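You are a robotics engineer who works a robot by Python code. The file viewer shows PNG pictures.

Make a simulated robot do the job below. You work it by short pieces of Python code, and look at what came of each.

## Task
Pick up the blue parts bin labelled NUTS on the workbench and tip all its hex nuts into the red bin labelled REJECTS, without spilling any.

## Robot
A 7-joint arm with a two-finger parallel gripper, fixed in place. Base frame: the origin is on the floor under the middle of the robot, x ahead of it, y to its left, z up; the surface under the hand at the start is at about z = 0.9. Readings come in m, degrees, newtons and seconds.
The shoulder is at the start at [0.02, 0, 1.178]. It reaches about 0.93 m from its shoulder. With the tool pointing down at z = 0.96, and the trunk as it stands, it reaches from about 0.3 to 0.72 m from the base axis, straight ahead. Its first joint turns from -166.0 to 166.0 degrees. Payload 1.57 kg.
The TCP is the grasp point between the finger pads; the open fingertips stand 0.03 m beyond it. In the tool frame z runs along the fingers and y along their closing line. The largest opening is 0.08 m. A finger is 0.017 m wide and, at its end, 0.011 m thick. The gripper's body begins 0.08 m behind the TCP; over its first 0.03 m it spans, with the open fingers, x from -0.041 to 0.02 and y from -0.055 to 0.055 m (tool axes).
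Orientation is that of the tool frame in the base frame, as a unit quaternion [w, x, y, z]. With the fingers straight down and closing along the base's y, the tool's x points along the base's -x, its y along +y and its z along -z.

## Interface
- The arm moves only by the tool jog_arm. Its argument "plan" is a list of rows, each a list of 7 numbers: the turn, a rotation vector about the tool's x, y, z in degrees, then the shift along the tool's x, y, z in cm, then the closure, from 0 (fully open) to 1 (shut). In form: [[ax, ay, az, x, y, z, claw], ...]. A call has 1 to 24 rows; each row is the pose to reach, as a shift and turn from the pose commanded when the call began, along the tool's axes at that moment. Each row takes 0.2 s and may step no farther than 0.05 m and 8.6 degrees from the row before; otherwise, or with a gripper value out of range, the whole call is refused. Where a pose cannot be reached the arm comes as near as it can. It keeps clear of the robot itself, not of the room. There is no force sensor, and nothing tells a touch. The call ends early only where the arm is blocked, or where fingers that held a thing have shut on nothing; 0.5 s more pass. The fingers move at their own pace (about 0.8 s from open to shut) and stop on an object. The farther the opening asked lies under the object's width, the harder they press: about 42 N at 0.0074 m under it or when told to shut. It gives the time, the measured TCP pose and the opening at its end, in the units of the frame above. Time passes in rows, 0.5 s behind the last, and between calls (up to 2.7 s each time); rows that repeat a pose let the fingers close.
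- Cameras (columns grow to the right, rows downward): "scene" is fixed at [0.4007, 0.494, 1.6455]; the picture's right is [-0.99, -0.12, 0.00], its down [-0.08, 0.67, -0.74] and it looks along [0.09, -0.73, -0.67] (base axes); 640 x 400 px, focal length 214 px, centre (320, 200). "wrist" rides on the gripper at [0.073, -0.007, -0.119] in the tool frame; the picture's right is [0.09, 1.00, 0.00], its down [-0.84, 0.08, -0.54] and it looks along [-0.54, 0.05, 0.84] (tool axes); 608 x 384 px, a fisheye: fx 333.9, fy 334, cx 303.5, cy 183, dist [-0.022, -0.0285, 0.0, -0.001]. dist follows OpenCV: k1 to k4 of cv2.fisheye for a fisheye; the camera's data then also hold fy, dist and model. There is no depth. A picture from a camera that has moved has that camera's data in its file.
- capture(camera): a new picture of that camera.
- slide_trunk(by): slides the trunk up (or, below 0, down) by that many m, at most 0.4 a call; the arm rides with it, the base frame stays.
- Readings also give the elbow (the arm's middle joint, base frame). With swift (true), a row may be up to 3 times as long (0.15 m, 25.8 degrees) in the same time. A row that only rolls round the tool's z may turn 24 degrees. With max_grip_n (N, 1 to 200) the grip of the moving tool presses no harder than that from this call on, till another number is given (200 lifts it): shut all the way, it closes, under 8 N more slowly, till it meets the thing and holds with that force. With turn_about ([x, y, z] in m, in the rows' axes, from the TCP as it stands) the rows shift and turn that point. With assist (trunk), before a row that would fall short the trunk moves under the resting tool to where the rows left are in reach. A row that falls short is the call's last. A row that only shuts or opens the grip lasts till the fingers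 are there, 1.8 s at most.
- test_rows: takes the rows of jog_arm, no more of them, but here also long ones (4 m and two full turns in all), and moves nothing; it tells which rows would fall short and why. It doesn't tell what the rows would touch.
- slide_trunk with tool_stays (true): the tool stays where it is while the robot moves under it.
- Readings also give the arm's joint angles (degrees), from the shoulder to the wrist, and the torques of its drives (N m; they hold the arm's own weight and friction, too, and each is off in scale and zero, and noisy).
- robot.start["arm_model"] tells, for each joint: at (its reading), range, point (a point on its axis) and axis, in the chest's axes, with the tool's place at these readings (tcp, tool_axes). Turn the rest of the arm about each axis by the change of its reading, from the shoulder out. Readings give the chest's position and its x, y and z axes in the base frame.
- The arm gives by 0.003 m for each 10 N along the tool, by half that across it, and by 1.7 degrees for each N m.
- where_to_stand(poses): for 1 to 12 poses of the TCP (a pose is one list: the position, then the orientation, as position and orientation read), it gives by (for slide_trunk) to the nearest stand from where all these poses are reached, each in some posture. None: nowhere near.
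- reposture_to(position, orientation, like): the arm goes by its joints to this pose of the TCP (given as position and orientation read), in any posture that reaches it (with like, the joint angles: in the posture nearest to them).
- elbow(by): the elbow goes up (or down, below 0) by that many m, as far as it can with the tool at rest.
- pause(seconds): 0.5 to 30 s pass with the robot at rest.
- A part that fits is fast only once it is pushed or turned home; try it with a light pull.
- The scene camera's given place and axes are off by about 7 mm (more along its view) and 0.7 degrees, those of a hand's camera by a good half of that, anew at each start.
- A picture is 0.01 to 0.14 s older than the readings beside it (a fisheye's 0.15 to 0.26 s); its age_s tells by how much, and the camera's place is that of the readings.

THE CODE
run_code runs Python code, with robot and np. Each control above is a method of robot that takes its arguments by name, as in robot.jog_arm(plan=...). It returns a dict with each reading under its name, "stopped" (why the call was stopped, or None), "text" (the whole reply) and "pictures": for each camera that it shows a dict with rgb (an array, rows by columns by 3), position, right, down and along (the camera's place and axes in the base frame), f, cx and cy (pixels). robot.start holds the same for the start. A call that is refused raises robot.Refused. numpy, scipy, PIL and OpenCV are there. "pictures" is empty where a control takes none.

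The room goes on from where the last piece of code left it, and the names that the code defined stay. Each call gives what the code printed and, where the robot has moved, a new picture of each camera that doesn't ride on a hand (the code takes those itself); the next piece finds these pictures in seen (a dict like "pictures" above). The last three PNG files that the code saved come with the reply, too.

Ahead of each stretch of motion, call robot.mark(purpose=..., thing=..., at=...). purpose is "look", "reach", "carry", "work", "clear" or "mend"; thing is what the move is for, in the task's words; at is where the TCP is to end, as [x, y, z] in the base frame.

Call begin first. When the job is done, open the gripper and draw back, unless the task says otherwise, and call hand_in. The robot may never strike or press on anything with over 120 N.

Request:
begin()

```text
The code runs in /workdir/runs/start0.
time_s: 0.0
position: [0.188, 0.3615, 1.3423]
orientation: [0.001, 0.001, 1.0, 0.0]
opening: 0.0799
joint angles: [-70.9, 3.9, -6.1, 86.3, 0.4, 89.8, 64.8]
joint torques: [0.03, -5.99, -0.55, -9.12, -0.01, -0.01, -0.04]
elbow: [0.044, 0.0548, 1.534]
trunk travel left (down, up): [-0.358, 0.122]
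chest position: [0.0002, 0.0008, 1.1781]
chest axes: [[1.0, 0.0, 0.0], [0.0, 1.0, 0.0], [0.0, 0.0, 1.0]]
at 0 s; pictures: scene
```

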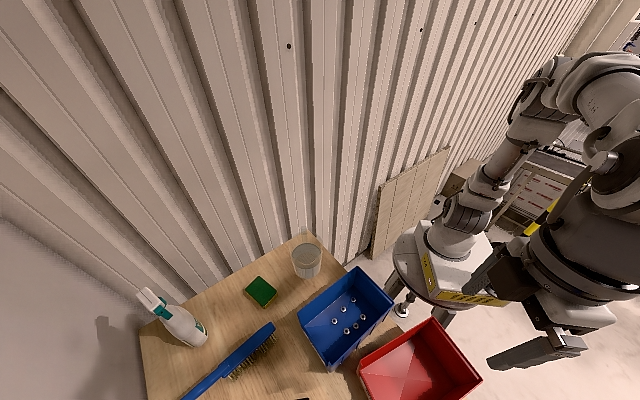

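```python
from PIL import Image
import json
s=robot.start
for k,v in s.items():
    if k!='pictures': print(k,v)
print(s['pictures'].keys())
p=s['pictures']['scene']
print({k:v for k,v in p.items() if k!='rgb'})
Image.fromarray(p['rgb']).crop((260,220,520,400)).resize((1300,900),Image.BICUBIC).save('a.png')
w=robot.capture(camera='wrist')['pictures']['wrist']
print({k:v for k,v in w.items() if k!='rgb'})
Image.fromarray(w['rgb']).resize((1216,768),Image.BICUBIC).save('b.png')
```

```text
stopped None
text time_s: 0.0
position: [0.188, 0.3615, 1.3423]
orientation: [0.001, 0.001, 1.0, 0.0]
opening: 0.0799
joint angles: [-70.9, 3.9, -6.1, 86.3, 0.4, 89.8, 64.8]
joint torques: [0.03, -5.99, -0.55, -9.12, -0.01, -0.01, -0.04]
elbow: [0.044, 0.0548, 1.534]
trunk travel left (down, up): [-0.358, 0.122]
chest position: [0.0002, 0.0008, 1.1781]
chest axes: [[1.0, 0.0, 0.0], [0.0, 1.0, 0.0], [0.0, 0.0, 1.0]]
time_s 0.0
position [0.188, 0.3615, 1.3423]
orientation [0.001, 0.001, 1.0, 0.0]
opening 0.0799
joint angles [-70.9, 3.9, -6.1, 86.3, 0.4, 89.8, 64.8]
joint torques [0.03, -5.99, -0.55, -9.12, -0.01, -0.01, -0.04]
elbow [0.044, 0.0548, 1.534]
trunk travel left (down, up) [-0.358, 0.122]
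chest position [0.0002, 0.0008, 1.1781]
chest axes [[1.0, 0.0, 0.0], [0.0, 1.0, 0.0], [0.0, 0.0, 1.0]]
arm_model {'at': [-70.86, 3.87, -6.05, 86.31, 0.4, 89.83, 64.78], 'range': [[-164.0, 164.0], [-84.0, 118.0], [-147.0, 147.0], [2.0, 147.0], [-164.0, 164.0], [-115.0, 115.0], [-172.0, 172.0]], 'point': [[0.02, 0.0, -0.14], [0.02, 0.0, 0.0], [0.0224, 0.0069, 0.1078], [0.0425, 0.0538, 0.3569], [0.0886, 0.1525, 0.3908], [0.187, 0.3617, 0.3901], [0.187, 0.3617, 0.3201]], 'axis': [[0.0, 0.0, -1.0], [-0.9447, 0.3279, 0.0], [0.0222, 0.0638, 0.9977], [-0.9049, 0.4255, -0.0071], [0.4255, 0.9049, -0.0028], [-0.9049, 0.4255, -0.0001], [0.0002, 0.0001, -1.0]], 'slides': [False, False, False, False, False, False, False], 'tcp': [0.187, 0.3617, 0.1651], 'tool_axes': [[-1.0, -0.0006, -0.0002], [-0.0006, 1.0, 0.0001], [0.0002, 0.0001, -1.0]]}
dict_keys(['scene', 'wrist'])
{'position': array([0.4007, 0.494 , 1.6455]), 'right': array([-0.9929, -0.1186,  0.    ]), 'down': array([-0.08  ,  0.67  , -0.7381]), 'along': array([ 0.0875, -0.7329, -0.6747]), 'f': 214.5, 'cx': 320.0, 'cy': 200.0, 'age_s': 0.092}
{'position': array([0.1143, 0.3543, 1.4594]), 'right': array([-9.200e-02,  9.958e-01,  5.000e-04]), 'down': array([0.837 , 0.077 , 0.5419]), 'along': array([ 0.5395,  0.0502, -0.8405]), 'f': 333.9, 'cx': 303.5, 'cy': 183.0, 'fy': 334.0, 'dist': array([-0.022 , -0.0285,  0.    , -0.001 ]), 'model': 'fisheye', 'age_s': 0.178}
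at 0 s; pictures: a.png, b.png
```

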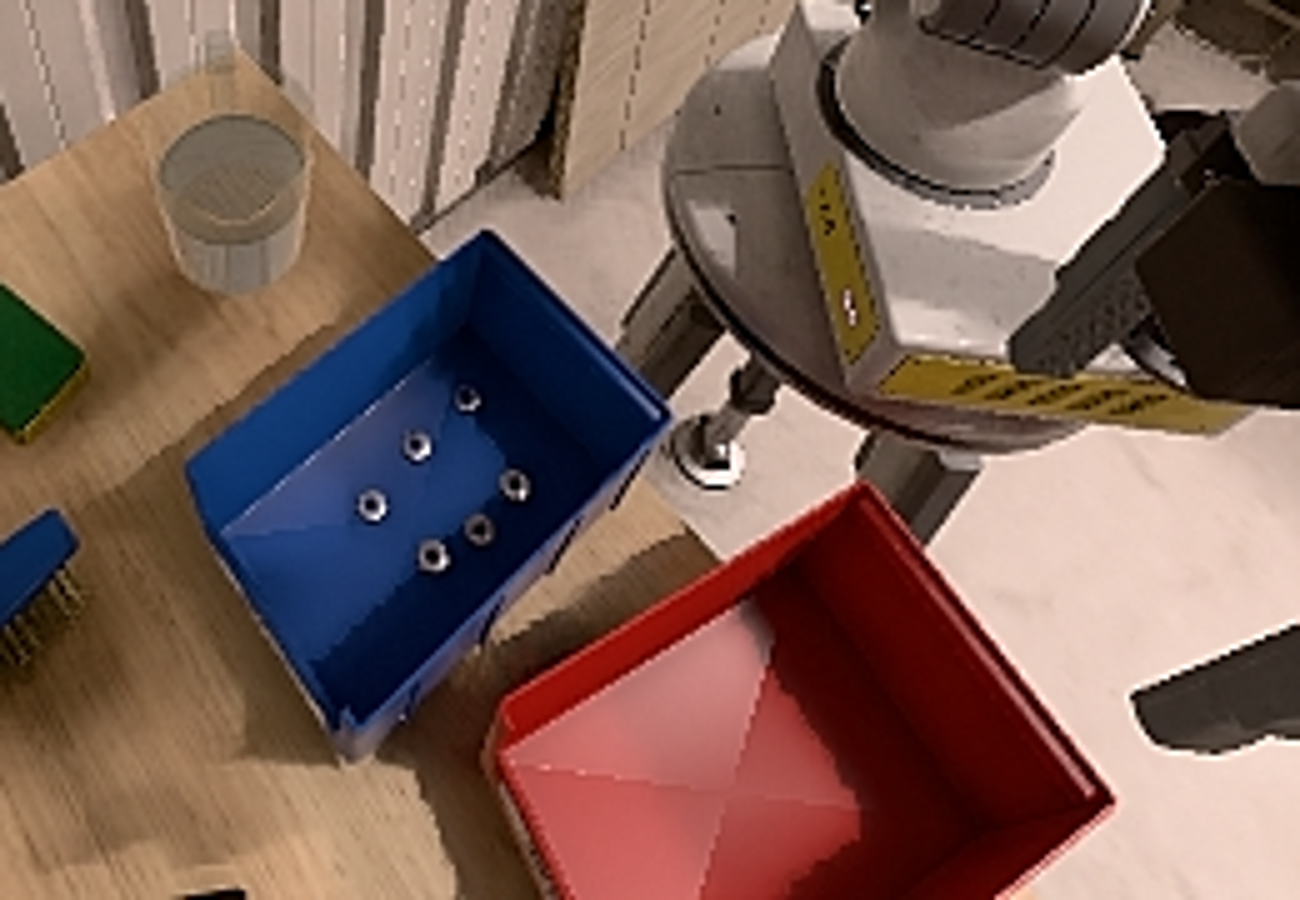

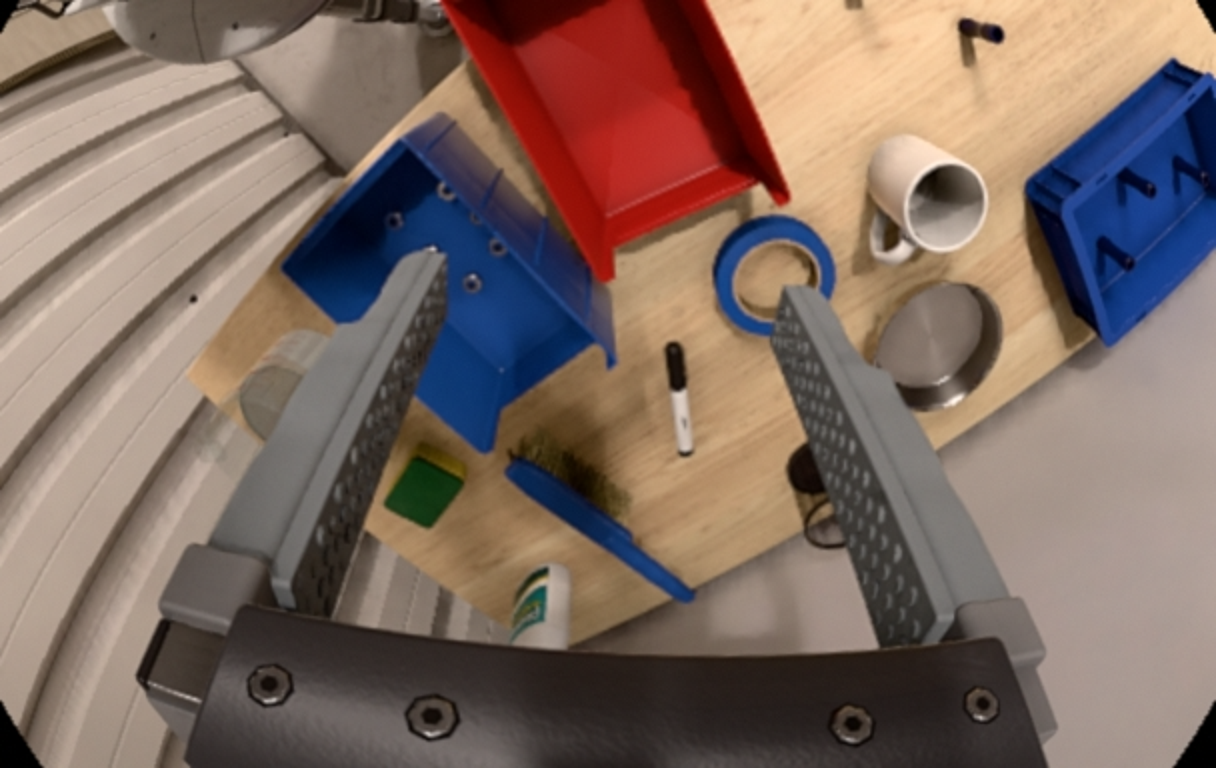

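```python
import cv2
from scipy.spatial.transform import Rotation as R
def ray(p,u,v):
    if p.get('model')=='fisheye':
        K=np.array([[p['f'],0,p['cx']],[0,p['fy'],p['cy']],[0,0,1.]])
        xy=cv2.fisheye.undistortPoints(np.array([[[u,v]]],float),K,np.array(p['dist'],float))[0,0]
    else: xy=[(u-p['cx'])/p['f'],(v-p['cy'])/p['f']]
    d=np.array(p['right'])*xy[0]+np.array(p['down'])*xy[1]+np.array(p['along'])
    return np.array(p['position']),d/np.linalg.norm(d)
def proj(p,X):
    X=np.atleast_2d(X)-np.array(p['position'])
    c=np.stack([X@np.array(p['right']),X@np.array(p['down']),X@np.array(p['along'])],1)
    if p.get('model')=='fisheye':
        r=np.hypot(c[:,0],c[:,1]); th=np.arctan2(r,c[:,2]); k=p['dist']
        td=th*(1+k[0]*th**2+k[1]*th**4+k[2]*th**6+k[3]*th**8)
        return np.stack([p['cx']+p['f']*td*c[:,0]/r,p['cy']+p['fy']*td*c[:,1]/r],1)
    return np.stack([p['cx']+p['f']*c[:,0]/c[:,2],p['cy']+p['f']*c[:,1]/c[:,2]],1)
def onz(p,u,v,z):
    o,d=ray(p,u,v); return o+d*(z-o[2])/d[2]
def tri(*obs):
    A=np.zeros((3,3));b=np.zeros(3);rs=[]
    for p,u,v in obs:
        o,d=ray(p,u,v);M=np.eye(3)-np.outer(d,d);A+=M;b+=M@o;rs.append((o,M))
    X=np.linalg.solve(A,b)
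    return X.round(4),[round(float(np.linalg.norm(M@(X-o))),4) for o,M in rs]
from PIL import ImageDraw
def zoom(p,box,sc,fn,gamma=1,pts=None,lines=None,grid=20):
    im=p['rgb'].astype(float)/255
    im=(im**gamma*255).astype(np.uint8)
    I=Image.fromarray(im).crop(box).resize(((box[2]-box[0])*sc,(box[3]-box[1])*sc),Image.BICUBIC)
    d=ImageDraw.Draw(I)
    T=lambda u,v:((u+.5-box[0])*sc,(v+.5-box[1])*sc)
    if grid:
        for u in range(-(-box[0]//grid)*grid,box[2],grid):
            x=T(u,0)[0];d.line([(x,0),(x,10)],fill='yellow');d.text((x+2,10),str(u),fill='yellow')
            for v in range(-(-box[1]//grid)*grid,box[3],grid):
                y=T(0,v)[1]; d.line([(x-2,y),(x+2,y)],fill='yellow');d.line([(x,y-2),(x,y+2)],fill='yellow')
        for v in range(-(-box[1]//grid)*grid,box[3],grid):
            y=T(0,v)[1];d.line([(0,y),(10,y)],fill='yellow');d.text((12,y),str(v),fill='yellow')
    if pts is not None:
        for u,v in proj(p,np.array(pts)):
            x,y=T(u,v);d.ellipse([x-3,y-3,x+3,y+3],outline='lime')
    if lines is not None:
        for a,b in lines:
            q=proj(p,np.linspace(a,b,12)); d.line([T(*w) for w in q],fill='lime')
    I.save(fn)
S0=robot.start['pictures']['scene'];W0=w
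zoom(S0,(285,255,495,400),7,'a.png',.7)
zoom(W0,(130,40,330,240),6,'b.png',.7)
zoom(W0,(210,0,410,160),6,'c.png',.7)
```

```text
at 0 s; pictures: a.png, b.png, c.png
```

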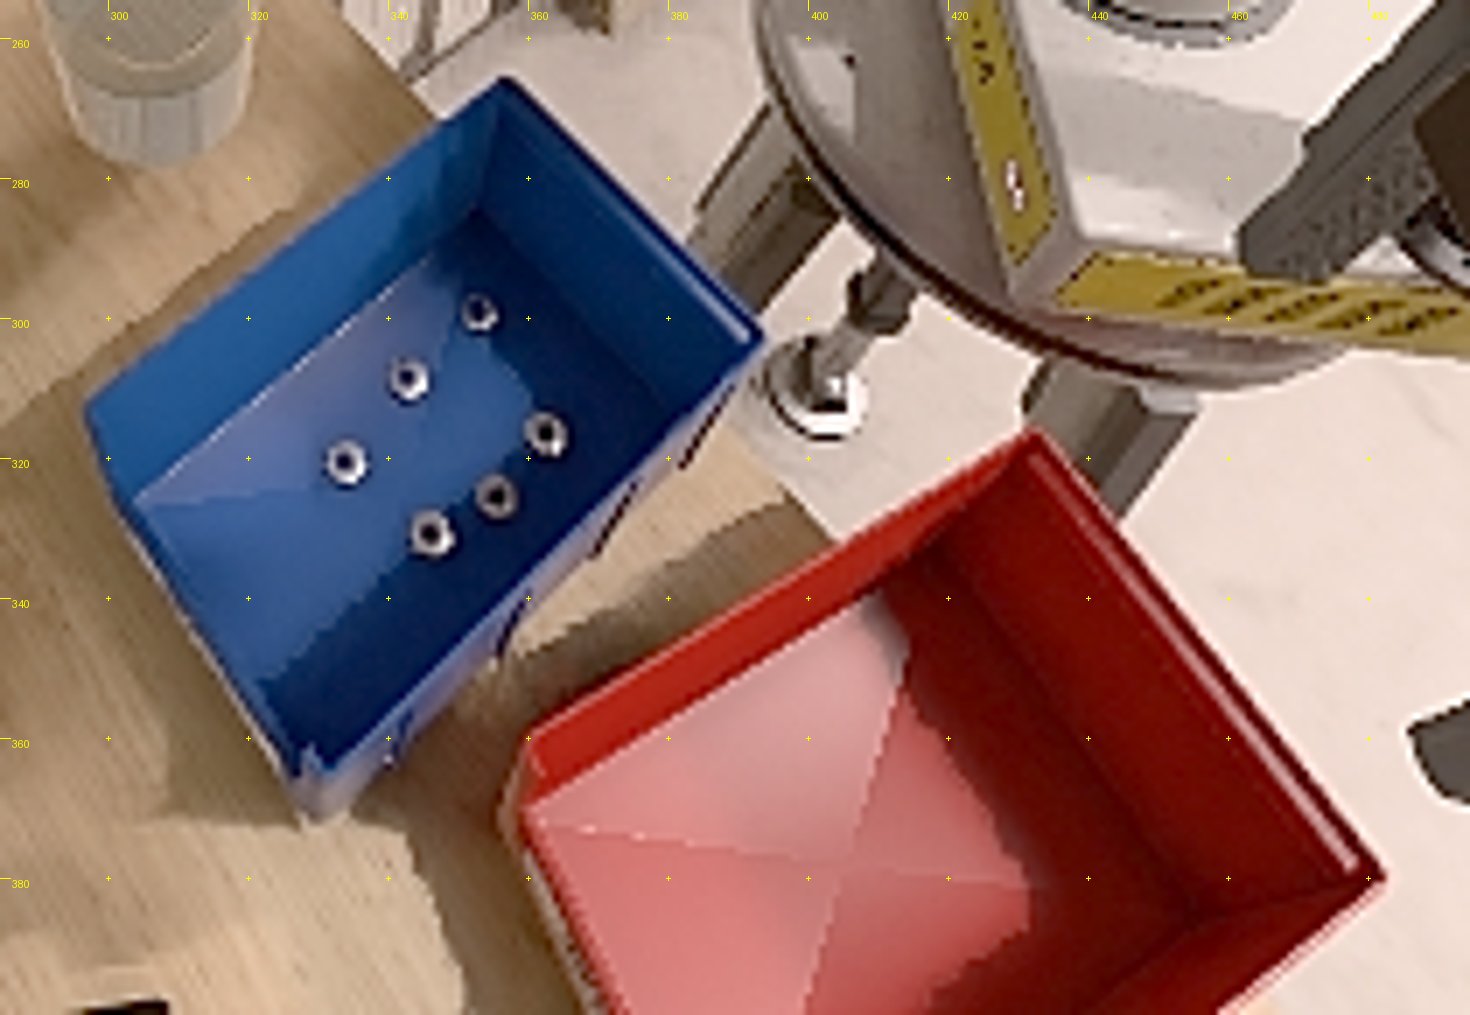

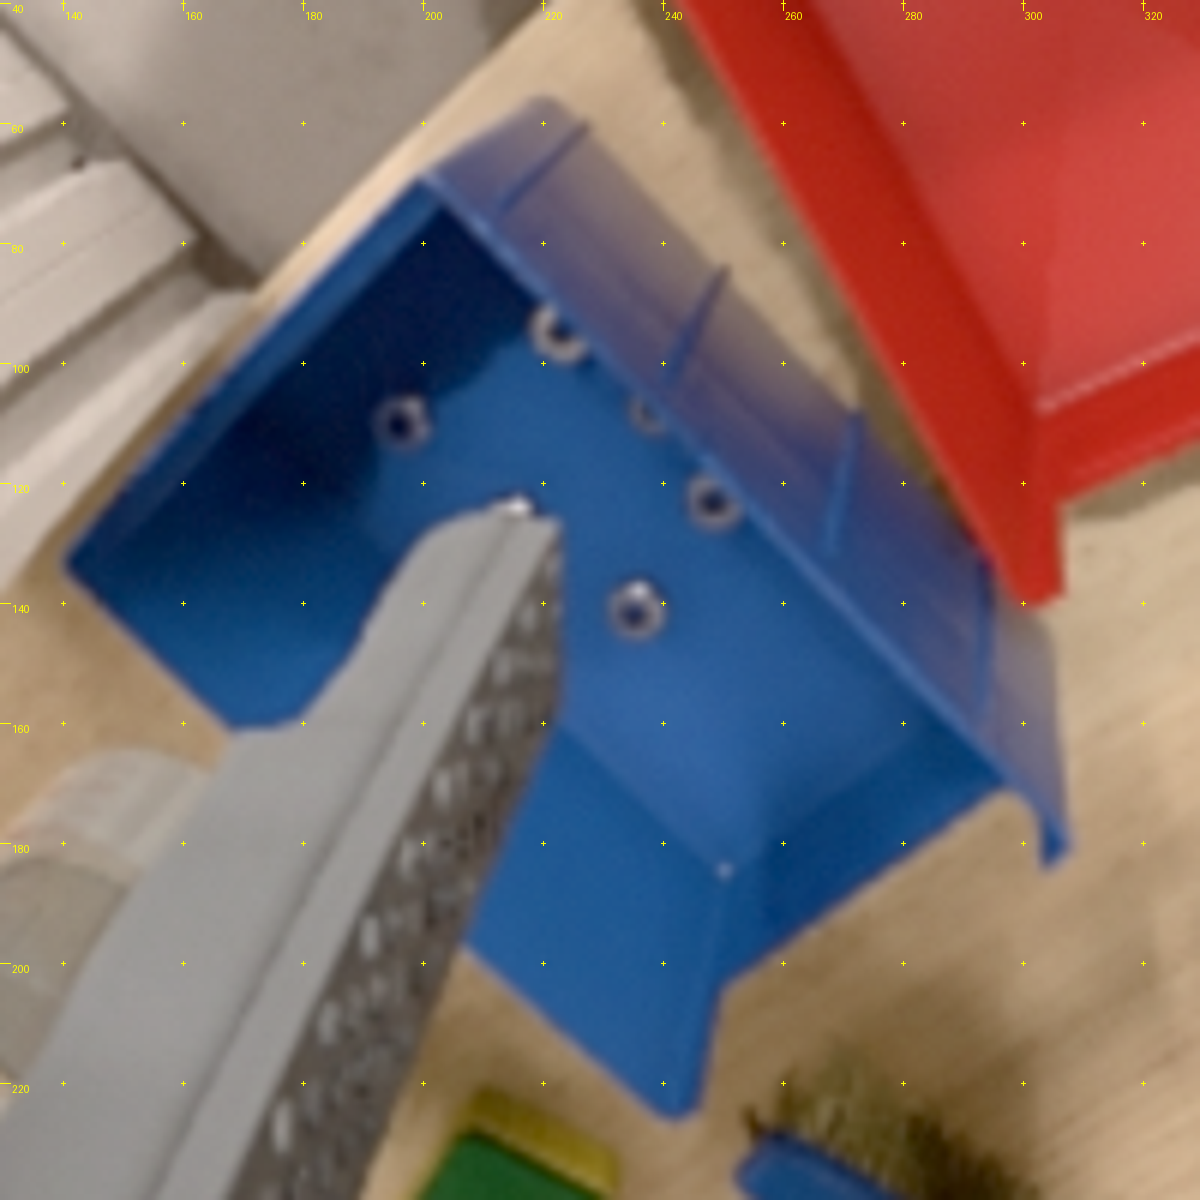

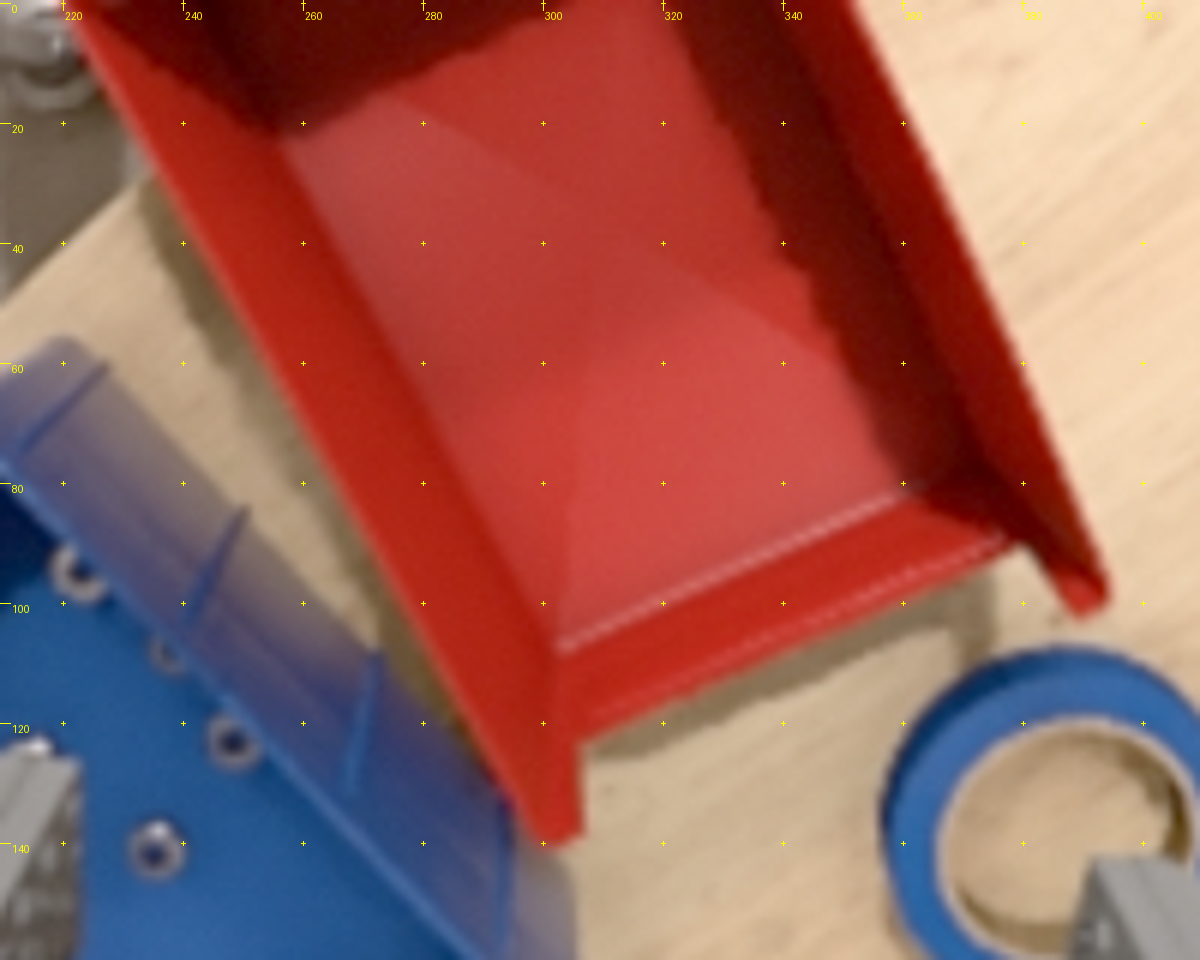

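```python
pairs={'nutA':((353,299),(196.3,110)),'nutC':((333.8,320.7),(235.5,141.3)),'nutD':((346,330.7),(248.3,123)),'nutF':((362.5,316.5),(223,95)),
'B back far top':((356.5,265.5),(140,133.5)),'B back near top':((393.5,302),(200,68.3)),'B front far top':((296.7,313),(241,226)),'B front near top':((329.5,366.5),(304,184)),
'B floor front far':((303.5,326),(250.3,184.5)),'B lip far':((300.5,326),(250,204.5)),
'R front blue-side top':((359.7,360),(300,140.5)),'R floor front':((360,370.5),(302.5,108))}
for k,(a,b) in pairs.items(): print(k,tri((S0,*a),(W0,*b)))
print(onz(W0,220,55.5,.9),onz(W0,304.5,146,.9))
```

```text
nutA (array([0.3269, 0.1799, 0.9173]), [0.0027, 0.0027])
nutC (array([0.3858, 0.2524, 0.9147]), [0.0021, 0.0021])
nutD (array([0.3472, 0.276 , 0.9158]), [0.002, 0.002])
nutF (array([0.2968, 0.2301, 0.9166]), [0.0021, 0.0021])
B back far top (array([0.3273, 0.1162, 1.0223]), [0.0016, 0.0016])
B back near top (array([0.2235, 0.2201, 1.0219]), [0.0026, 0.0026])
B front far top (array([0.4897, 0.2809, 1.0265]), [0.0005, 0.0005])
B front near top (array([0.3924, 0.3834, 1.0272]), [0.0026, 0.0026])
B floor front far (array([0.4765, 0.2804, 0.9178]), [0.0032, 0.0032])
B lip far (array([0.4806, 0.2925, 0.9735]), [0.0023, 0.0023])
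R front blue-side top (array([0.3213, 0.3668, 1.0265]), [0.0018, 0.0018])
R floor front (array([0.3079, 0.3689, 0.9256]), [0.002, 0.002])
[0.22902281 0.22223332 0.9       ] [0.39132841 0.38201438 0.9       ]
at 0 s; pictures: none, as the robot has not moved
```

```python
for k,(p,u,v,z) in {'R back blue-side':(S0,432,316,1.024),'R back other':(S0,482.5,380,1.024),'R front blue-side':(S0,359.7,360,1.026),'R front blue-side w':(W0,300,140.5,1.026),'R front other':(W0,394,100,1.026),'R other wall':(W0,351.5,0,1.026),'R blue wall':(W0,221,0,1.026),
 'R lip a':(W0,306,123.5,.97),'R lip b':(W0,380,90,.97),
 'mug base':(W0,455,88,.9),'mug top':(W0,472,102,1.0),'tape':(W0,387,137,.94),'tin':(W0,470,172,.94),'bolt':(W0,483,13,.9),'bolt2':(W0,427,0,.9),'crate':(W0,514,93,.9),'glass':(S0,307,270,.9),'brush':(W0,255,234,.94),'marker':(W0,337,172,.9),'sponge':(S0,261,290,.93),'spray':(S0,195,335,.9),
 'table corner':(S0,307,230,.9),'table edge':(S0,403,331,.9)}.items(): print(k,onz(p,u,v,z).round(3))
print(tri((S0,307,230),(W0,94,188)))
print(robot.test_rows(plan=[[0,0,45,-8.7,-19.3,34,0]])['text'])
Image.fromarray(S0['rgb']).resize((1600,1000),Image.BICUBIC).save('a.png')
```

```text
R back blue-side [0.126 0.244 1.024]
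R back other [0.049 0.369 1.024]
R front blue-side [0.322 0.365 1.026]
R front blue-side w [0.321 0.369 1.026]
R front other [0.244 0.493 1.026]
R other wall [0.115 0.415 1.026]
R blue wall [0.127 0.25  1.026]
R lip a [0.317 0.377 0.97 ]
R lip b [0.248 0.485 0.97 ]
mug base [0.239 0.648 0.9  ]
mug top [0.234 0.632 1.   ]
tape [0.339 0.522 0.94 ]
tin [0.391 0.714 0.94 ]
bolt [0.083 0.675 0.9  ]
bolt2 [0.09  0.561 0.9  ]
crate [0.22 0.79 0.9 ]
glass [0.5   0.081 0.9  ]
brush [0.583 0.296 0.94 ]
marker [0.442 0.451 0.9  ]
sponge [0.638 0.189 0.93 ]
spray [0.804 0.336 0.9  ]
table corner [ 0.531 -0.112  0.9  ]
table edge [0.172 0.249 0.9  ]
(array([ 0.5304, -0.1049,  0.9048]), [0.0023, 0.0023])
every row is in reach
at 0 s; pictures: scene, a.png
```

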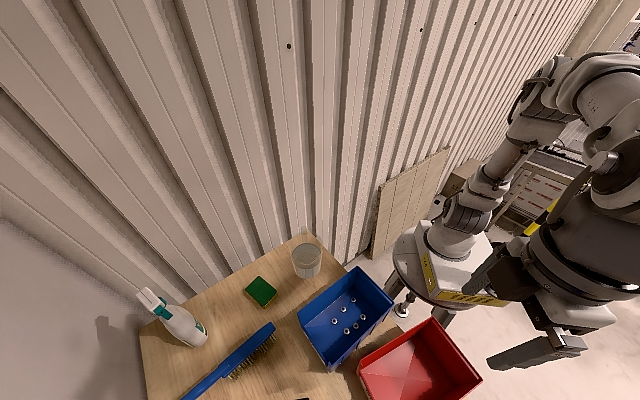

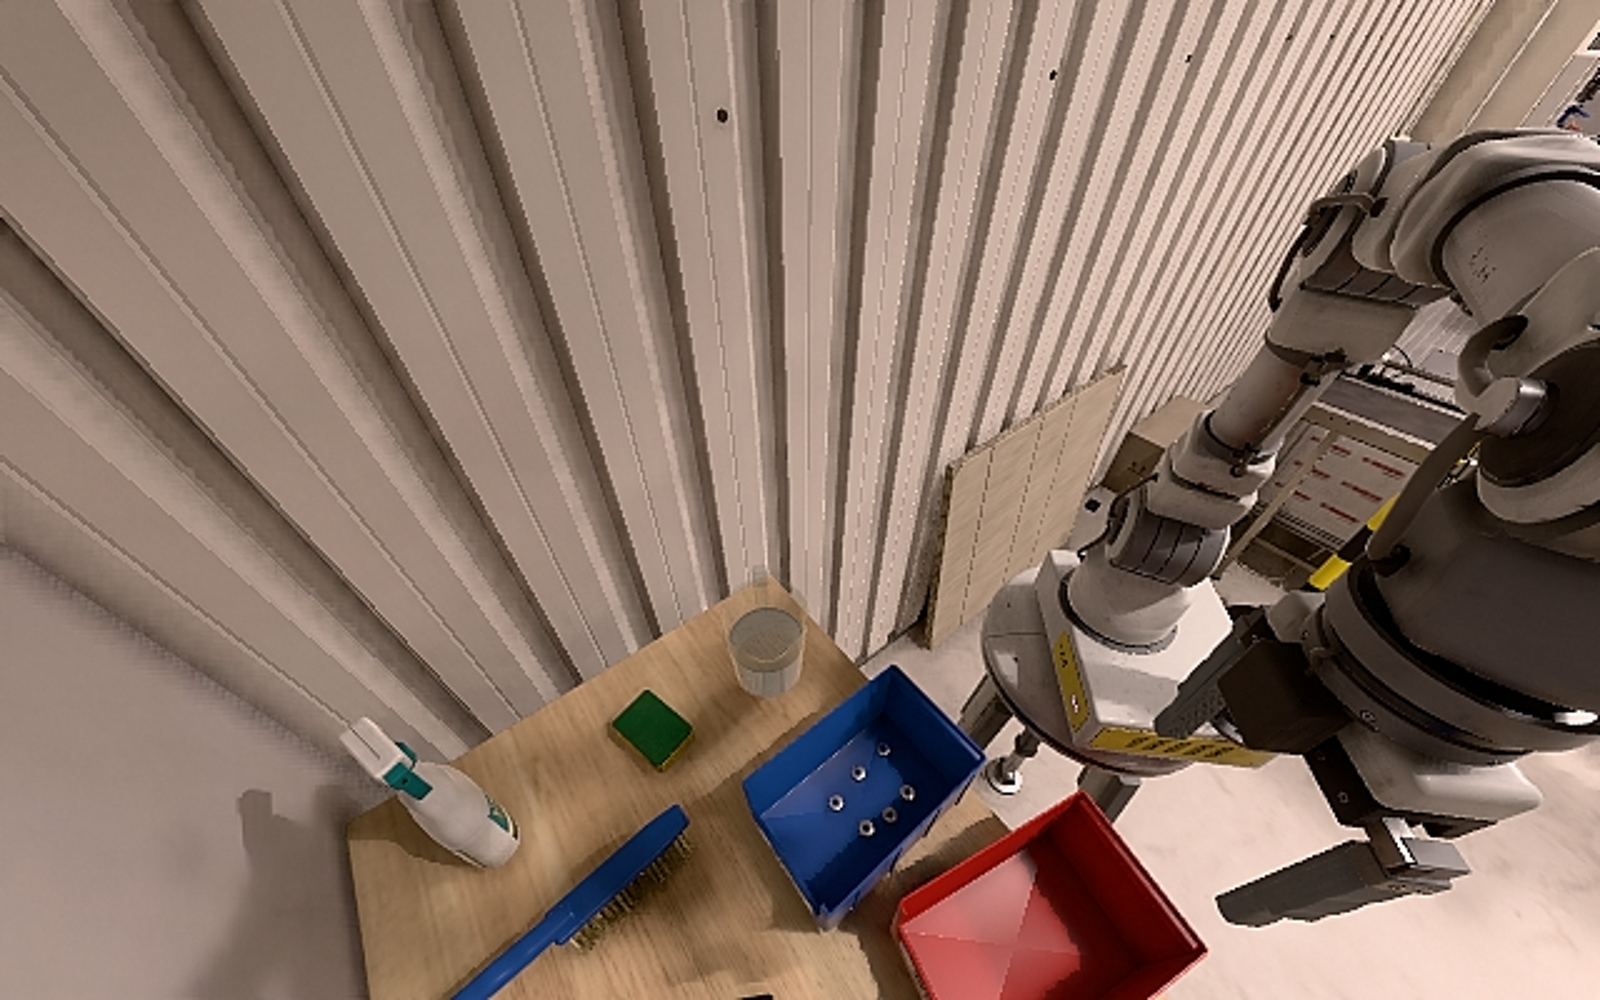

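```python
from scipy.optimize import least_squares
am=robot.start['arm_model'];AT=np.array(am['at']);PT=np.array(am['point']);AX=np.array(am['axis']);RG=np.array(am['range'])
def fk(q,cz=1.1781):
    Rm=np.eye(3);t=np.zeros(3);pts=[]
    for i in range(7):
        pts.append(Rm@PT[i]+t+[0,0,cz])
        r=R.from_rotvec(AX[i]/np.linalg.norm(AX[i])*np.radians(q[i]-AT[i])).as_matrix()
        t=Rm@(PT[i]-r@PT[i])+t;Rm=Rm@r
    return Rm@np.array(am['tcp'])+t+[0,0,cz],Rm@np.array(am['tool_axes']).T,np.array(pts)
Rz=lambda a:R.from_euler('z',a,degrees=True).as_matrix()
Ry=lambda a:R.from_euler('y',a,degrees=True).as_matrix()
Rx=lambda a:R.from_euler('x',a,degrees=True).as_matrix()
def q2R(q): return R.from_quat([q[1],q[2],q[3],q[0]]).as_matrix()
def R2q(M): x=R.from_matrix(M).as_quat(); return [float(x[3]),float(x[0]),float(x[1]),float(x[2])]
CMD=(np.array(robot.start['position']),q2R(robot.start['orientation']))
def rows(poses,base=None):
    p0,R0=base or CMD
    return [[*map(float,np.degrees(R.from_matrix(R0.T@M).as_rotvec())),*map(float,R0.T@(p-p0)*100),float(c)] for p,M,c in poses]
D=np.diag([-1.,1,-1])
B0=np.array([.2755,.168,1.024]);BY=44.7
RC=np.array([.185,.368,1.025]);RY=32
LIP=np.array([.233,0,-.055])
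def seq(gp,gR,yaw,tmax=125):
    out=[]
    def add(o,M): out.append((o+M@gp,M@gR,0))
    add(B0+[0,0,.08],Rz(BY));add(B0,Rz(BY));add(B0+[0,0,.16],Rz(BY))
    f=Rz(yaw)[:,0]
    c0=B0+Rz(BY)@[.115,0,0]+[0,0,.16];c1=RC-f*.14+[0,0,.16]
    for s in (.33,.66):
        M=Rz(BY+(yaw-BY)*s);add(c0+(c1-c0)*s-M@[.115,0,0],M)
    for th in (0,20,40,60,80,95,105,115,tmax):
        M=Rz(yaw)@Ry(th);lip=RC-f*.025+[0,0,np.interp(th,[0,90],[.105,.03])]
        add(lip-M@LIP,M)
    return out
G={'back':(np.array([0,0,-.015]),Rz(-90)@D),'back2':(np.array([0,0,-.015]),Rz(90)@D)}
for nm,v in (('sideR',-.072),('sideL',.072)):
    for t in (0,30):
        G[nm+str(t)]=(np.array([.11,v,-.02]),Ry(-t)@D)
for k,(gp,gR) in G.items():
    for yaw in (122,-58):
        try: print(k,yaw,robot.test_rows(plan=rows(seq(gp,gR,yaw)))['text'],'\n')
        except robot.Refused as e: print(k,yaw,'REF',e)
```

```text
back 122 would fall short: row 10, 11, 12, 13, 14 (row 10: the arm would meet the robot's body; short by 0.053 m and 14.0 degrees; the last pose is in reach with the trunk moved by -0.15 m; with assist the robot looks for a place from which the rows are in reach) 

back -58 would fall short: row 5, 6, 7, 8, 9 (row 5: the arm would meet the robot's body; short by 0.08 m and 16.0 degrees; another posture of the arm reaches the last pose; with assist the robot looks for a place from which the rows are in reach) 

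back2 122 would fall short: row 5, 6, 7, 8, 9, 10, 11, 12, 13, 14 (row 5: the arm would meet the robot's body; short by 0.001 m and 19.0 degrees; the last pose is in reach with the trunk moved by -0.15 m; with assist the robot looks for a place from which the rows are in reach) 

back2 -58 every row is in reach 

sideR0 122 would fall short: row 12, 13, 14 (row 12: the arm would meet the robot's body; short by 0.021 m and 10.0 degrees; the last pose is in reach with the trunk moved by -0.15 m; with assist the robot looks for a place from which the rows are in reach) 

sideR0 -58 would fall short: row 11 (row 11: joint 4 at its end (1 is at the shoulder); short by 0.018 m and 8.0 degrees; another posture of the arm reaches the last pose; with assist the robot looks for a place from which the rows are in reach) 

sideR30 122 would fall short: row 13, 14 (row 13: the arm would meet the robot's body; short by 0.005 m and 2.0 degrees; no clear posture reaches the last pose from here; it does with the tool turned by [-1.0, 1.0, 15.0] degrees about the base axes; with assist the robot looks for a place from which the rows are in reach) 

sideR30 -58 every row is in reach 

sideL0 122 would fall short: row 11, 12, 13, 14 (row 11: the arm would meet the robot's body; short by 0.033 m and 17.0 degrees; the last pose is in reach with the trunk moved by -0.2 m; with assist the robot looks for a place from which the rows are in reach) 

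sideL0 -58 every row is in reach 

sideL30 122 would fall short: row 13, 14 (row 13: the arm would meet the robot's body; short by 0.023 m and 12.0 degrees; no clear posture reaches the last pose from here; it does with the tool turned by [25.0, 16.0, 0.0] degrees about the base axes; with assist the robot looks for a place from which the rows are in reach) 

sideL30 -58 every row is in reach
at 0 s; pictures: scene
```

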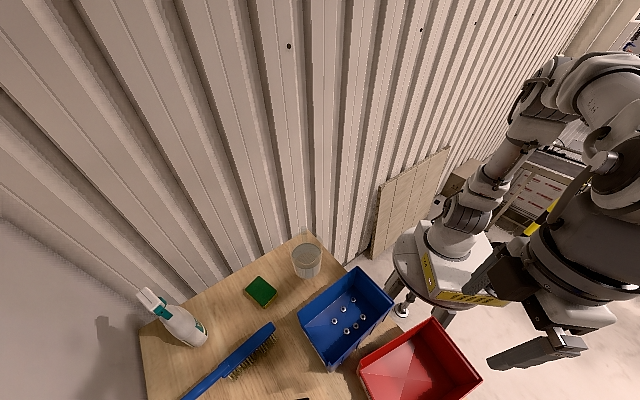

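```python
from scipy.spatial.transform import Slerp
def ik(p,M,q0,cz=1.1781):
    def f(q):
        a,b,_=fk(q,cz)
        return np.r_[(a-p)*100,R.from_matrix(b@M.T).as_rotvec()*30,(q-q0)*.01]
    r=least_squares(f,np.clip(q0,RG[:,0]+.01,RG[:,1]-.01),bounds=(RG[:,0],RG[:,1]))
    return r.x,np.linalg.norm(r.fun[:6])
def simulate(poses,q,start,n=6):
    p0,M0=start
    for p,M,c in poses:
        sl=Slerp([0,1],R.from_matrix([M0,M]))
        for s in np.linspace(0,1,n+1)[1:]:
            q,e=ik(p0+(p-p0)*s,sl(s).as_matrix(),q)
        pts=fk(q)[2]
        print(q.round(0),'e%.2f'%e,'tcp',p.round(2),'wr',pts[5].round(2),'el',pts[3].round(2))
        p0,M0=p,M
np.set_printoptions(suppress=True,linewidth=200)
for v,t in ((.072,0),(.072,15),(-.072,15)):
    s=seq(np.array([.115,v,-.02]),Ry(-t)@D,-58,140)
    print(v,t,robot.test_rows(plan=rows(s))['text'])
    simulate(s,AT.copy(),CMD)
```

```text
0.072 0 every row is in reach
[-54.  17.  -9. 115.   3.  48.  -2.] e0.01 tcp [0.31 0.3  1.08] wr [0.31 0.3  1.31] el [0.11 0.11 1.51]
[-53.  26.  -7. 118.   6.  36.  -3.] e0.00 tcp [0.31 0.3  1.  ] wr [0.31 0.3  1.23] el [0.14 0.15 1.49]
[-54.  11.  -9. 108.   2.  61.  -0.] e0.00 tcp [0.31 0.3  1.16] wr [0.31 0.3  1.39] el [0.08 0.08 1.53]
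[-66.  19. -10.  98.   3.  64.  45.] e0.00 tcp [0.26 0.4  1.16] wr [0.26 0.4  1.39] el [0.08 0.13 1.51]
[-77.  26. -14.  87.   6.  68.  85.] e0.00 tcp [0.22 0.47 1.16] wr [0.22 0.47 1.39] el [0.07 0.18 1.49]
[-87.  32. -19.  78.  11.  72. 125.] e0.00 tcp [0.17 0.53 1.16] wr [0.17 0.53 1.39] el [0.04 0.22 1.47]
[-77.  22. -15.  92.  27.  59. 109.] e0.00 tcp [0.18 0.51 1.19] wr [0.22 0.45 1.4 ] el [0.07 0.16 1.5 ]
[-64.  16. -11. 105.  51.  55.  83.] e0.00 tcp [0.2  0.48 1.2 ] wr [0.27 0.36 1.37] el [0.08 0.12 1.51]
[-52.  17. -10. 114.  75.  65.  55.] e0.00 tcp [0.22 0.45 1.2 ] wr [0.32 0.29 1.31] el [0.11 0.11 1.51]
[-41.  26.  -9. 120.  88.  84.  34.] e0.00 tcp [0.24 0.42 1.19] wr [0.36 0.23 1.22] el [0.17 0.12 1.49]
[-35.  36.  -6. 120.  91.  99.  24.] e0.00 tcp [0.26 0.39 1.17] wr [0.38 0.2  1.15] el [0.22 0.13 1.45]
[-31.  44.  -4. 119.  92. 108.  18.] e0.00 tcp [0.27 0.37 1.16] wr [0.38 0.19 1.1 ] el [0.26 0.14 1.42]
[-26.  51.   1. 116.  91. 115.  14.] e0.00 tcp [0.28 0.36 1.15] wr [0.38 0.19 1.05] el [0.29 0.13 1.38]
[ -7.  76.  27. 106.  77. 115.   9.] e0.00 tcp [0.29 0.33 1.1 ] wr [0.37 0.21 0.93] el [0.37 0.06 1.24]
0.072 15 every row is in reach
[-55.  11.  -9. 126.   3.  28.  -1.] e0.01 tcp [0.31 0.3  1.08] wr [0.27 0.26 1.3 ] el [0.08 0.08 1.53]
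[-52.  21.  -6. 130.   7.  14.  -4.] e0.00 tcp [0.31 0.3  1.  ] wr [0.27 0.26 1.22] el [0.12 0.12 1.5 ]
[-55.   3.  -9. 120.   0.  42.   2.] e0.00 tcp [0.31 0.3  1.16] wr [0.27 0.26 1.38] el [0.05 0.04 1.54]
[-71.  14.  -7. 106. -13.  52.  60.] e0.00 tcp [0.26 0.4  1.16] wr [0.21 0.39 1.38] el [0.06 0.11 1.52]
[-81.  27. -11.  87. -11.  68.  98.] e0.00 tcp [0.22 0.47 1.16] wr [0.17 0.49 1.38] el [0.06 0.19 1.48]
[-87.  39. -15.  66.  -2.  85. 132.] e0.00 tcp [0.17 0.53 1.16] wr [0.14 0.58 1.38] el [0.04 0.25 1.44]
[-79.  27. -12.  82.  10.  69. 123.] e0.00 tcp [0.18 0.51 1.19] wr [0.19 0.49 1.41] el [0.06 0.19 1.48]
[-67.  17.  -8.  97.  30.  57. 103.] e0.00 tcp [0.2  0.48 1.2 ] wr [0.25 0.4  1.4 ] el [0.08 0.13 1.51]
[-54.  14.  -6. 109.  56.  57.  73.] e0.00 tcp [0.22 0.45 1.2 ] wr [0.3  0.32 1.36] el [0.1  0.1  1.52]
[-42.  19.  -6. 118.  77.  71.  46.] e0.00 tcp [0.24 0.42 1.19] wr [0.35 0.24 1.28] el [0.14 0.1  1.51]
[-34.  28.  -5. 120.  84.  85.  32.] e0.00 tcp [0.26 0.39 1.17] wr [0.37 0.2  1.21] el [0.19 0.11 1.48]
[-30.  35.  -4. 120.  86.  94.  25.] e0.00 tcp [0.27 0.37 1.16] wr [0.39 0.18 1.16] el [0.23 0.11 1.45]
[-26.  43.  -1. 119.  87. 103.  19.] e0.00 tcp [0.28 0.36 1.15] wr [0.39 0.17 1.11] el [0.26 0.12 1.42]
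[-14.  64.  12. 110.  82. 115.   9.] e0.00 tcp [0.29 0.33 1.1 ] wr [0.39 0.18 0.97] el [0.35 0.09 1.3 ]
-0.072 15 every row is in reach
[-38.  14. -15. 122.  17.  32. -35.] e0.02 tcp [0.41 0.2  1.08] wr [0.37 0.16 1.3 ] el [0.12 0.07 1.52]
[-31.  24.  -8. 125.  26.  19. -44.] e0.00 tcp [0.41 0.2  1.  ] wr [0.37 0.16 1.22] el [0.17 0.09 1.49]
[-39.   7. -15. 116.  10.  44. -27.] e0.00 tcp [0.41 0.2  1.16] wr [0.37 0.16 1.38] el [0.08 0.04 1.53]
[-52.  -2.  -3. 125. -13.  46.  47.] e0.01 tcp [0.29 0.26 1.16] wr [0.23 0.25 1.38] el [0.03 0.02 1.54]
[-67.   5.   9. 117. -18.  62. 108.] e0.00 tcp [0.17 0.34 1.16] wr [0.11 0.36 1.38] el [0.04 0.06 1.53]
[-82.  24.  11.  91. -12.  79. 154.] e0.00 tcp [0.05 0.45 1.16] wr [0.02 0.5  1.38] el [0.04 0.18 1.49]
[-73.  11.  12. 105.   1.  61. 142.] e0.00 tcp [0.06 0.43 1.19] wr [0.07 0.42 1.41] el [0.04 0.1  1.53]
[-65.  -1.   7. 120.  26.  47. 115.] e0.00 tcp [0.07 0.41 1.2 ] wr [0.13 0.33 1.4 ] el [0.03 0.03 1.54]
[-60.  -6.  -3. 133.  59.  48.  75.] e0.00 tcp [0.1  0.38 1.2 ] wr [0.18 0.24 1.36] el [ 0.02 -0.    1.54]
[-52.   1. -14. 144.  80.  66.  39.] e0.00 tcp [0.12 0.34 1.19] wr [0.23 0.17 1.28] el [0.05 0.03 1.54]
[-45.  15. -17. 147.  84.  86.  19.] e0.00 tcp [0.13 0.31 1.17] wr [0.25 0.12 1.21] el [0.11 0.08 1.52]
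[-39.  26. -17. 147.  83.  98.   8.] e0.00 tcp [0.14 0.3  1.16] wr [0.26 0.11 1.16] el [0.17 0.11 1.49]
[-34.  37. -14. 145.  80. 108.  -3.] e0.00 tcp [0.15 0.28 1.15] wr [0.27 0.09 1.11] el [0.23 0.13 1.45]
[-16.  64.   5. 134.  68. 115. -18.] e0.00 tcp [0.17 0.26 1.1 ] wr [0.27 0.1  0.97] el [0.34 0.09 1.31]
at 0 s; pictures: scene
```

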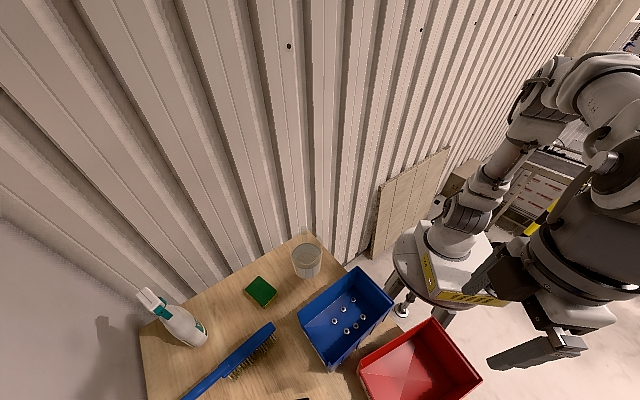

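```python
def onplane(p,u,v,P,n):
    o,d=ray(p,u,v);return o+d*((P-o)@n)/(d@n)
MB=Rz(BY)
for uv in [(227.5,60),(250.5,84),(272.5,108),(294,133),(212,75),(241,103),(267.5,132),(293,160),(220,55.5),(304.5,146),(308,181),(304,184),(200,68.3)]:
    print(uv,(MB.T@(onplane(W0,*uv,B0+MB@[0,.074,0],MB[:,1])-B0)).round(3),(MB.T@(onz(W0,*uv,.905)-B0)).round(3))
zoom(S0,(280,215,340,290),12,'a.png',1)
zoom(W0,(80,150,180,250),9,'b.png',1)
```

```text
(227.5, 60) [ 0.02   0.074 -0.128] [ 0.02   0.077 -0.119]
(250.5, 84) [ 0.08   0.074 -0.129] [ 0.079  0.077 -0.119]
(272.5, 108) [ 0.139  0.074 -0.127] [ 0.137  0.077 -0.119]
(294, 133) [ 0.199  0.074 -0.12 ] [ 0.198  0.074 -0.119]
(212, 75) [ 0.02   0.074 -0.023] [ 0.021  0.038 -0.119]
(241, 103) [ 0.081  0.074 -0.028] [ 0.093  0.04  -0.119]
(267.5, 132) [ 0.14   0.074 -0.024] [ 0.166  0.039 -0.119]
(293, 160) [ 0.2    0.074 -0.02 ] [ 0.24   0.037 -0.119]
(220, 55.5) [ 0.005  0.074 -0.115] [ 0.005  0.073 -0.119]
(304.5, 146) [ 0.229  0.074 -0.113] [ 0.231  0.072 -0.119]
(308, 181) [ 0.237  0.074 -0.004] [ 0.295  0.029 -0.119]
(304, 184) [0.227 0.074 0.017] [ 0.295  0.018 -0.119]
(200, 68.3) [ 0.001  0.074 -0.007] [-0.003  0.031 -0.119]
at 0 s; pictures: a.png, b.png
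```

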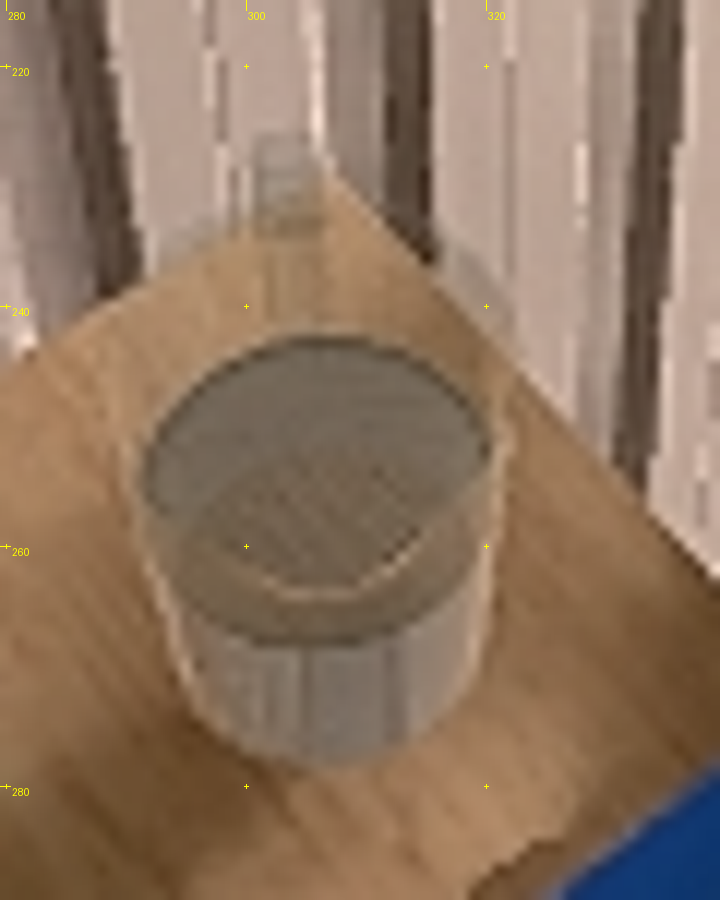

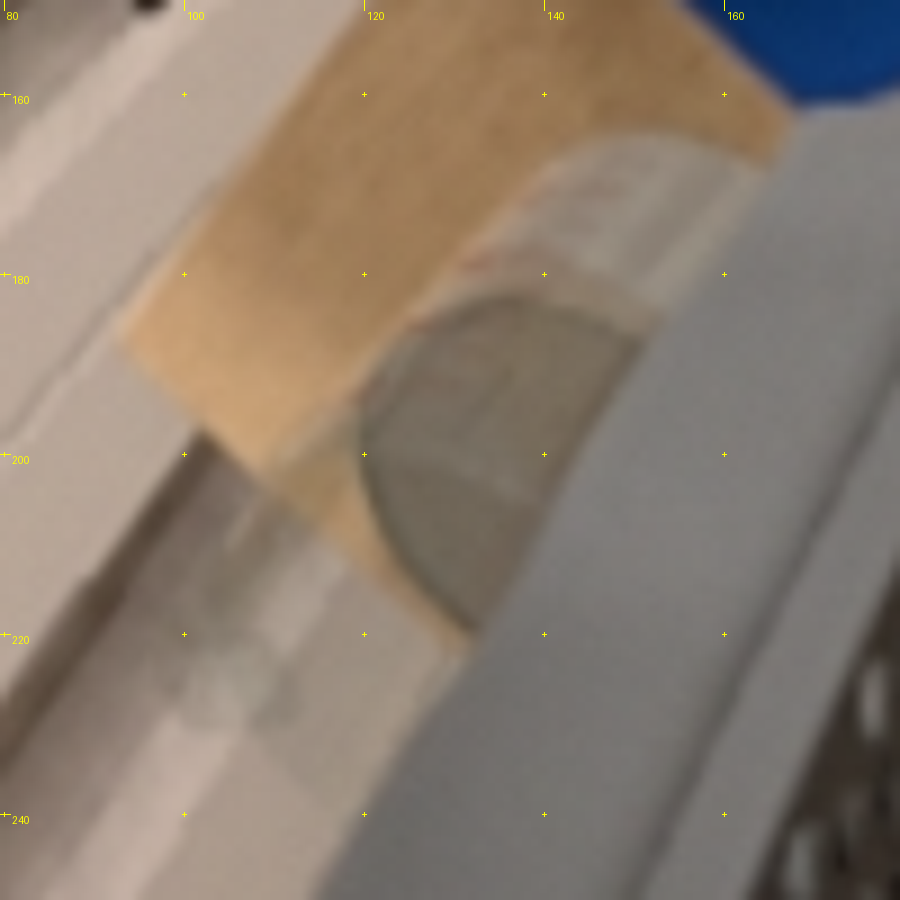

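```python
def ease(s): return s*s*(3-2*s)
def lerp(a,b,s):
    return a[0]+(b[0]-a[0])*s, Slerp([0,1],R.from_matrix([a[1],b[1]]))(float(np.clip(s,0,1))).as_matrix()
def steps(poses,base=None):
    p0,M0=base or CMD;o=[]
    for p,M,c in poses:
        o.append((np.linalg.norm(p-p0),np.degrees(R.from_matrix(M0.T@M).magnitude())));p0,M0=p,M
    return np.array(o)
def go(poses,**kw):
    global CMD,last
    r=robot.jog_arm(plan=rows(poses),**kw);last=r
    CMD=(poses[-1][0].copy(),poses[-1][1].copy())
    print(r['text']);print('stopped',r['stopped'],'err',(np.array(r['position'])-CMD[0]).round(4),np.degrees(R.from_matrix(CMD[1].T@q2R(r['orientation'])).as_rotvec()).round(2))
    return r
def cap(c): return robot.capture(camera=c)['pictures'][c]
def binlines(o,M,L=.233,Wd=.147,H=.122,hl=.055):
    P=lambda u,v,w:o+M@np.array([u,v,w]);h=Wd/2
    return [(P(0,-h,0),P(0,h,0)),(P(0,-h,0),P(L,-h,0)),(P(0,h,0),P(L,h,0)),(P(L,-h,-hl),P(L,h,-hl))]+[(P(u,v,0),P(u,v,-H)) for u in (0,L) for v in (-h,h)]+[(P(0,v,-H),P(L,v,-H)) for v in (-h,h)]+[(P(u,-h,-H),P(u,h,-H)) for u in (0,L)]
TILT=20
gp=np.array([.105,.072,-.02]);gR=Ry(-TILT)@D
Gp=B0+MB@gp;GM=MB@gR
pre=(Gp-GM[:,2]*.095,GM)
N=11
P=[(*lerp(CMD,pre,ease(i/N)),.55*min(1,i/8)) for i in range(1,N+1)]
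print(steps(P).max(0))
robot.mark(purpose='reach',thing='blue parts bin labelled NUTS',at=Gp.tolist())
go(P)
W1=cap('wrist');S1=cap('scene')
RB=RC-Rz(RY)@[.1155,0,0]
zoom(W1,(0,0,608,384),2,'a.png',.8,grid=40)
zoom(W1,(0,0,608,384),2,'b.png',.8,lines=binlines(B0,MB)+binlines(RB,Rz(RY)),pts=[Gp],grid=0)
```

```text
[0.03802039 6.63889884]
time_s: 2.6
position: [0.2749, 0.2699, 1.0938]
orientation: [0.162, -0.375, 0.91, 0.066]
opening: 0.0355
joint angles: [-60.1, 1.5, -12.9, 137.0, -1.8, 21.5, 4.0]
joint torques: [-0.68, -5.11, -0.29, -7.0, -0.12, -0.29, 0.03]
elbow: [0.0506, 0.0323, 1.5386]
joints allow a turn about the tool's z of: [170.0, -170.0]
trunk travel left (down, up): [-0.358, 0.122]
chest position: [0.0002, 0.0007, 1.1781]
chest axes: [[1.0, 0.0, 0.0], [0.0, 1.0, 0.0001], [0.0, -0.0001, 1.0]]
stopped None err [-0.0015 -0.0003  0.0005] [ 0.05 -0.16 -0.1 ]
at 3 s; pictures: scene, a.png, b.png
```

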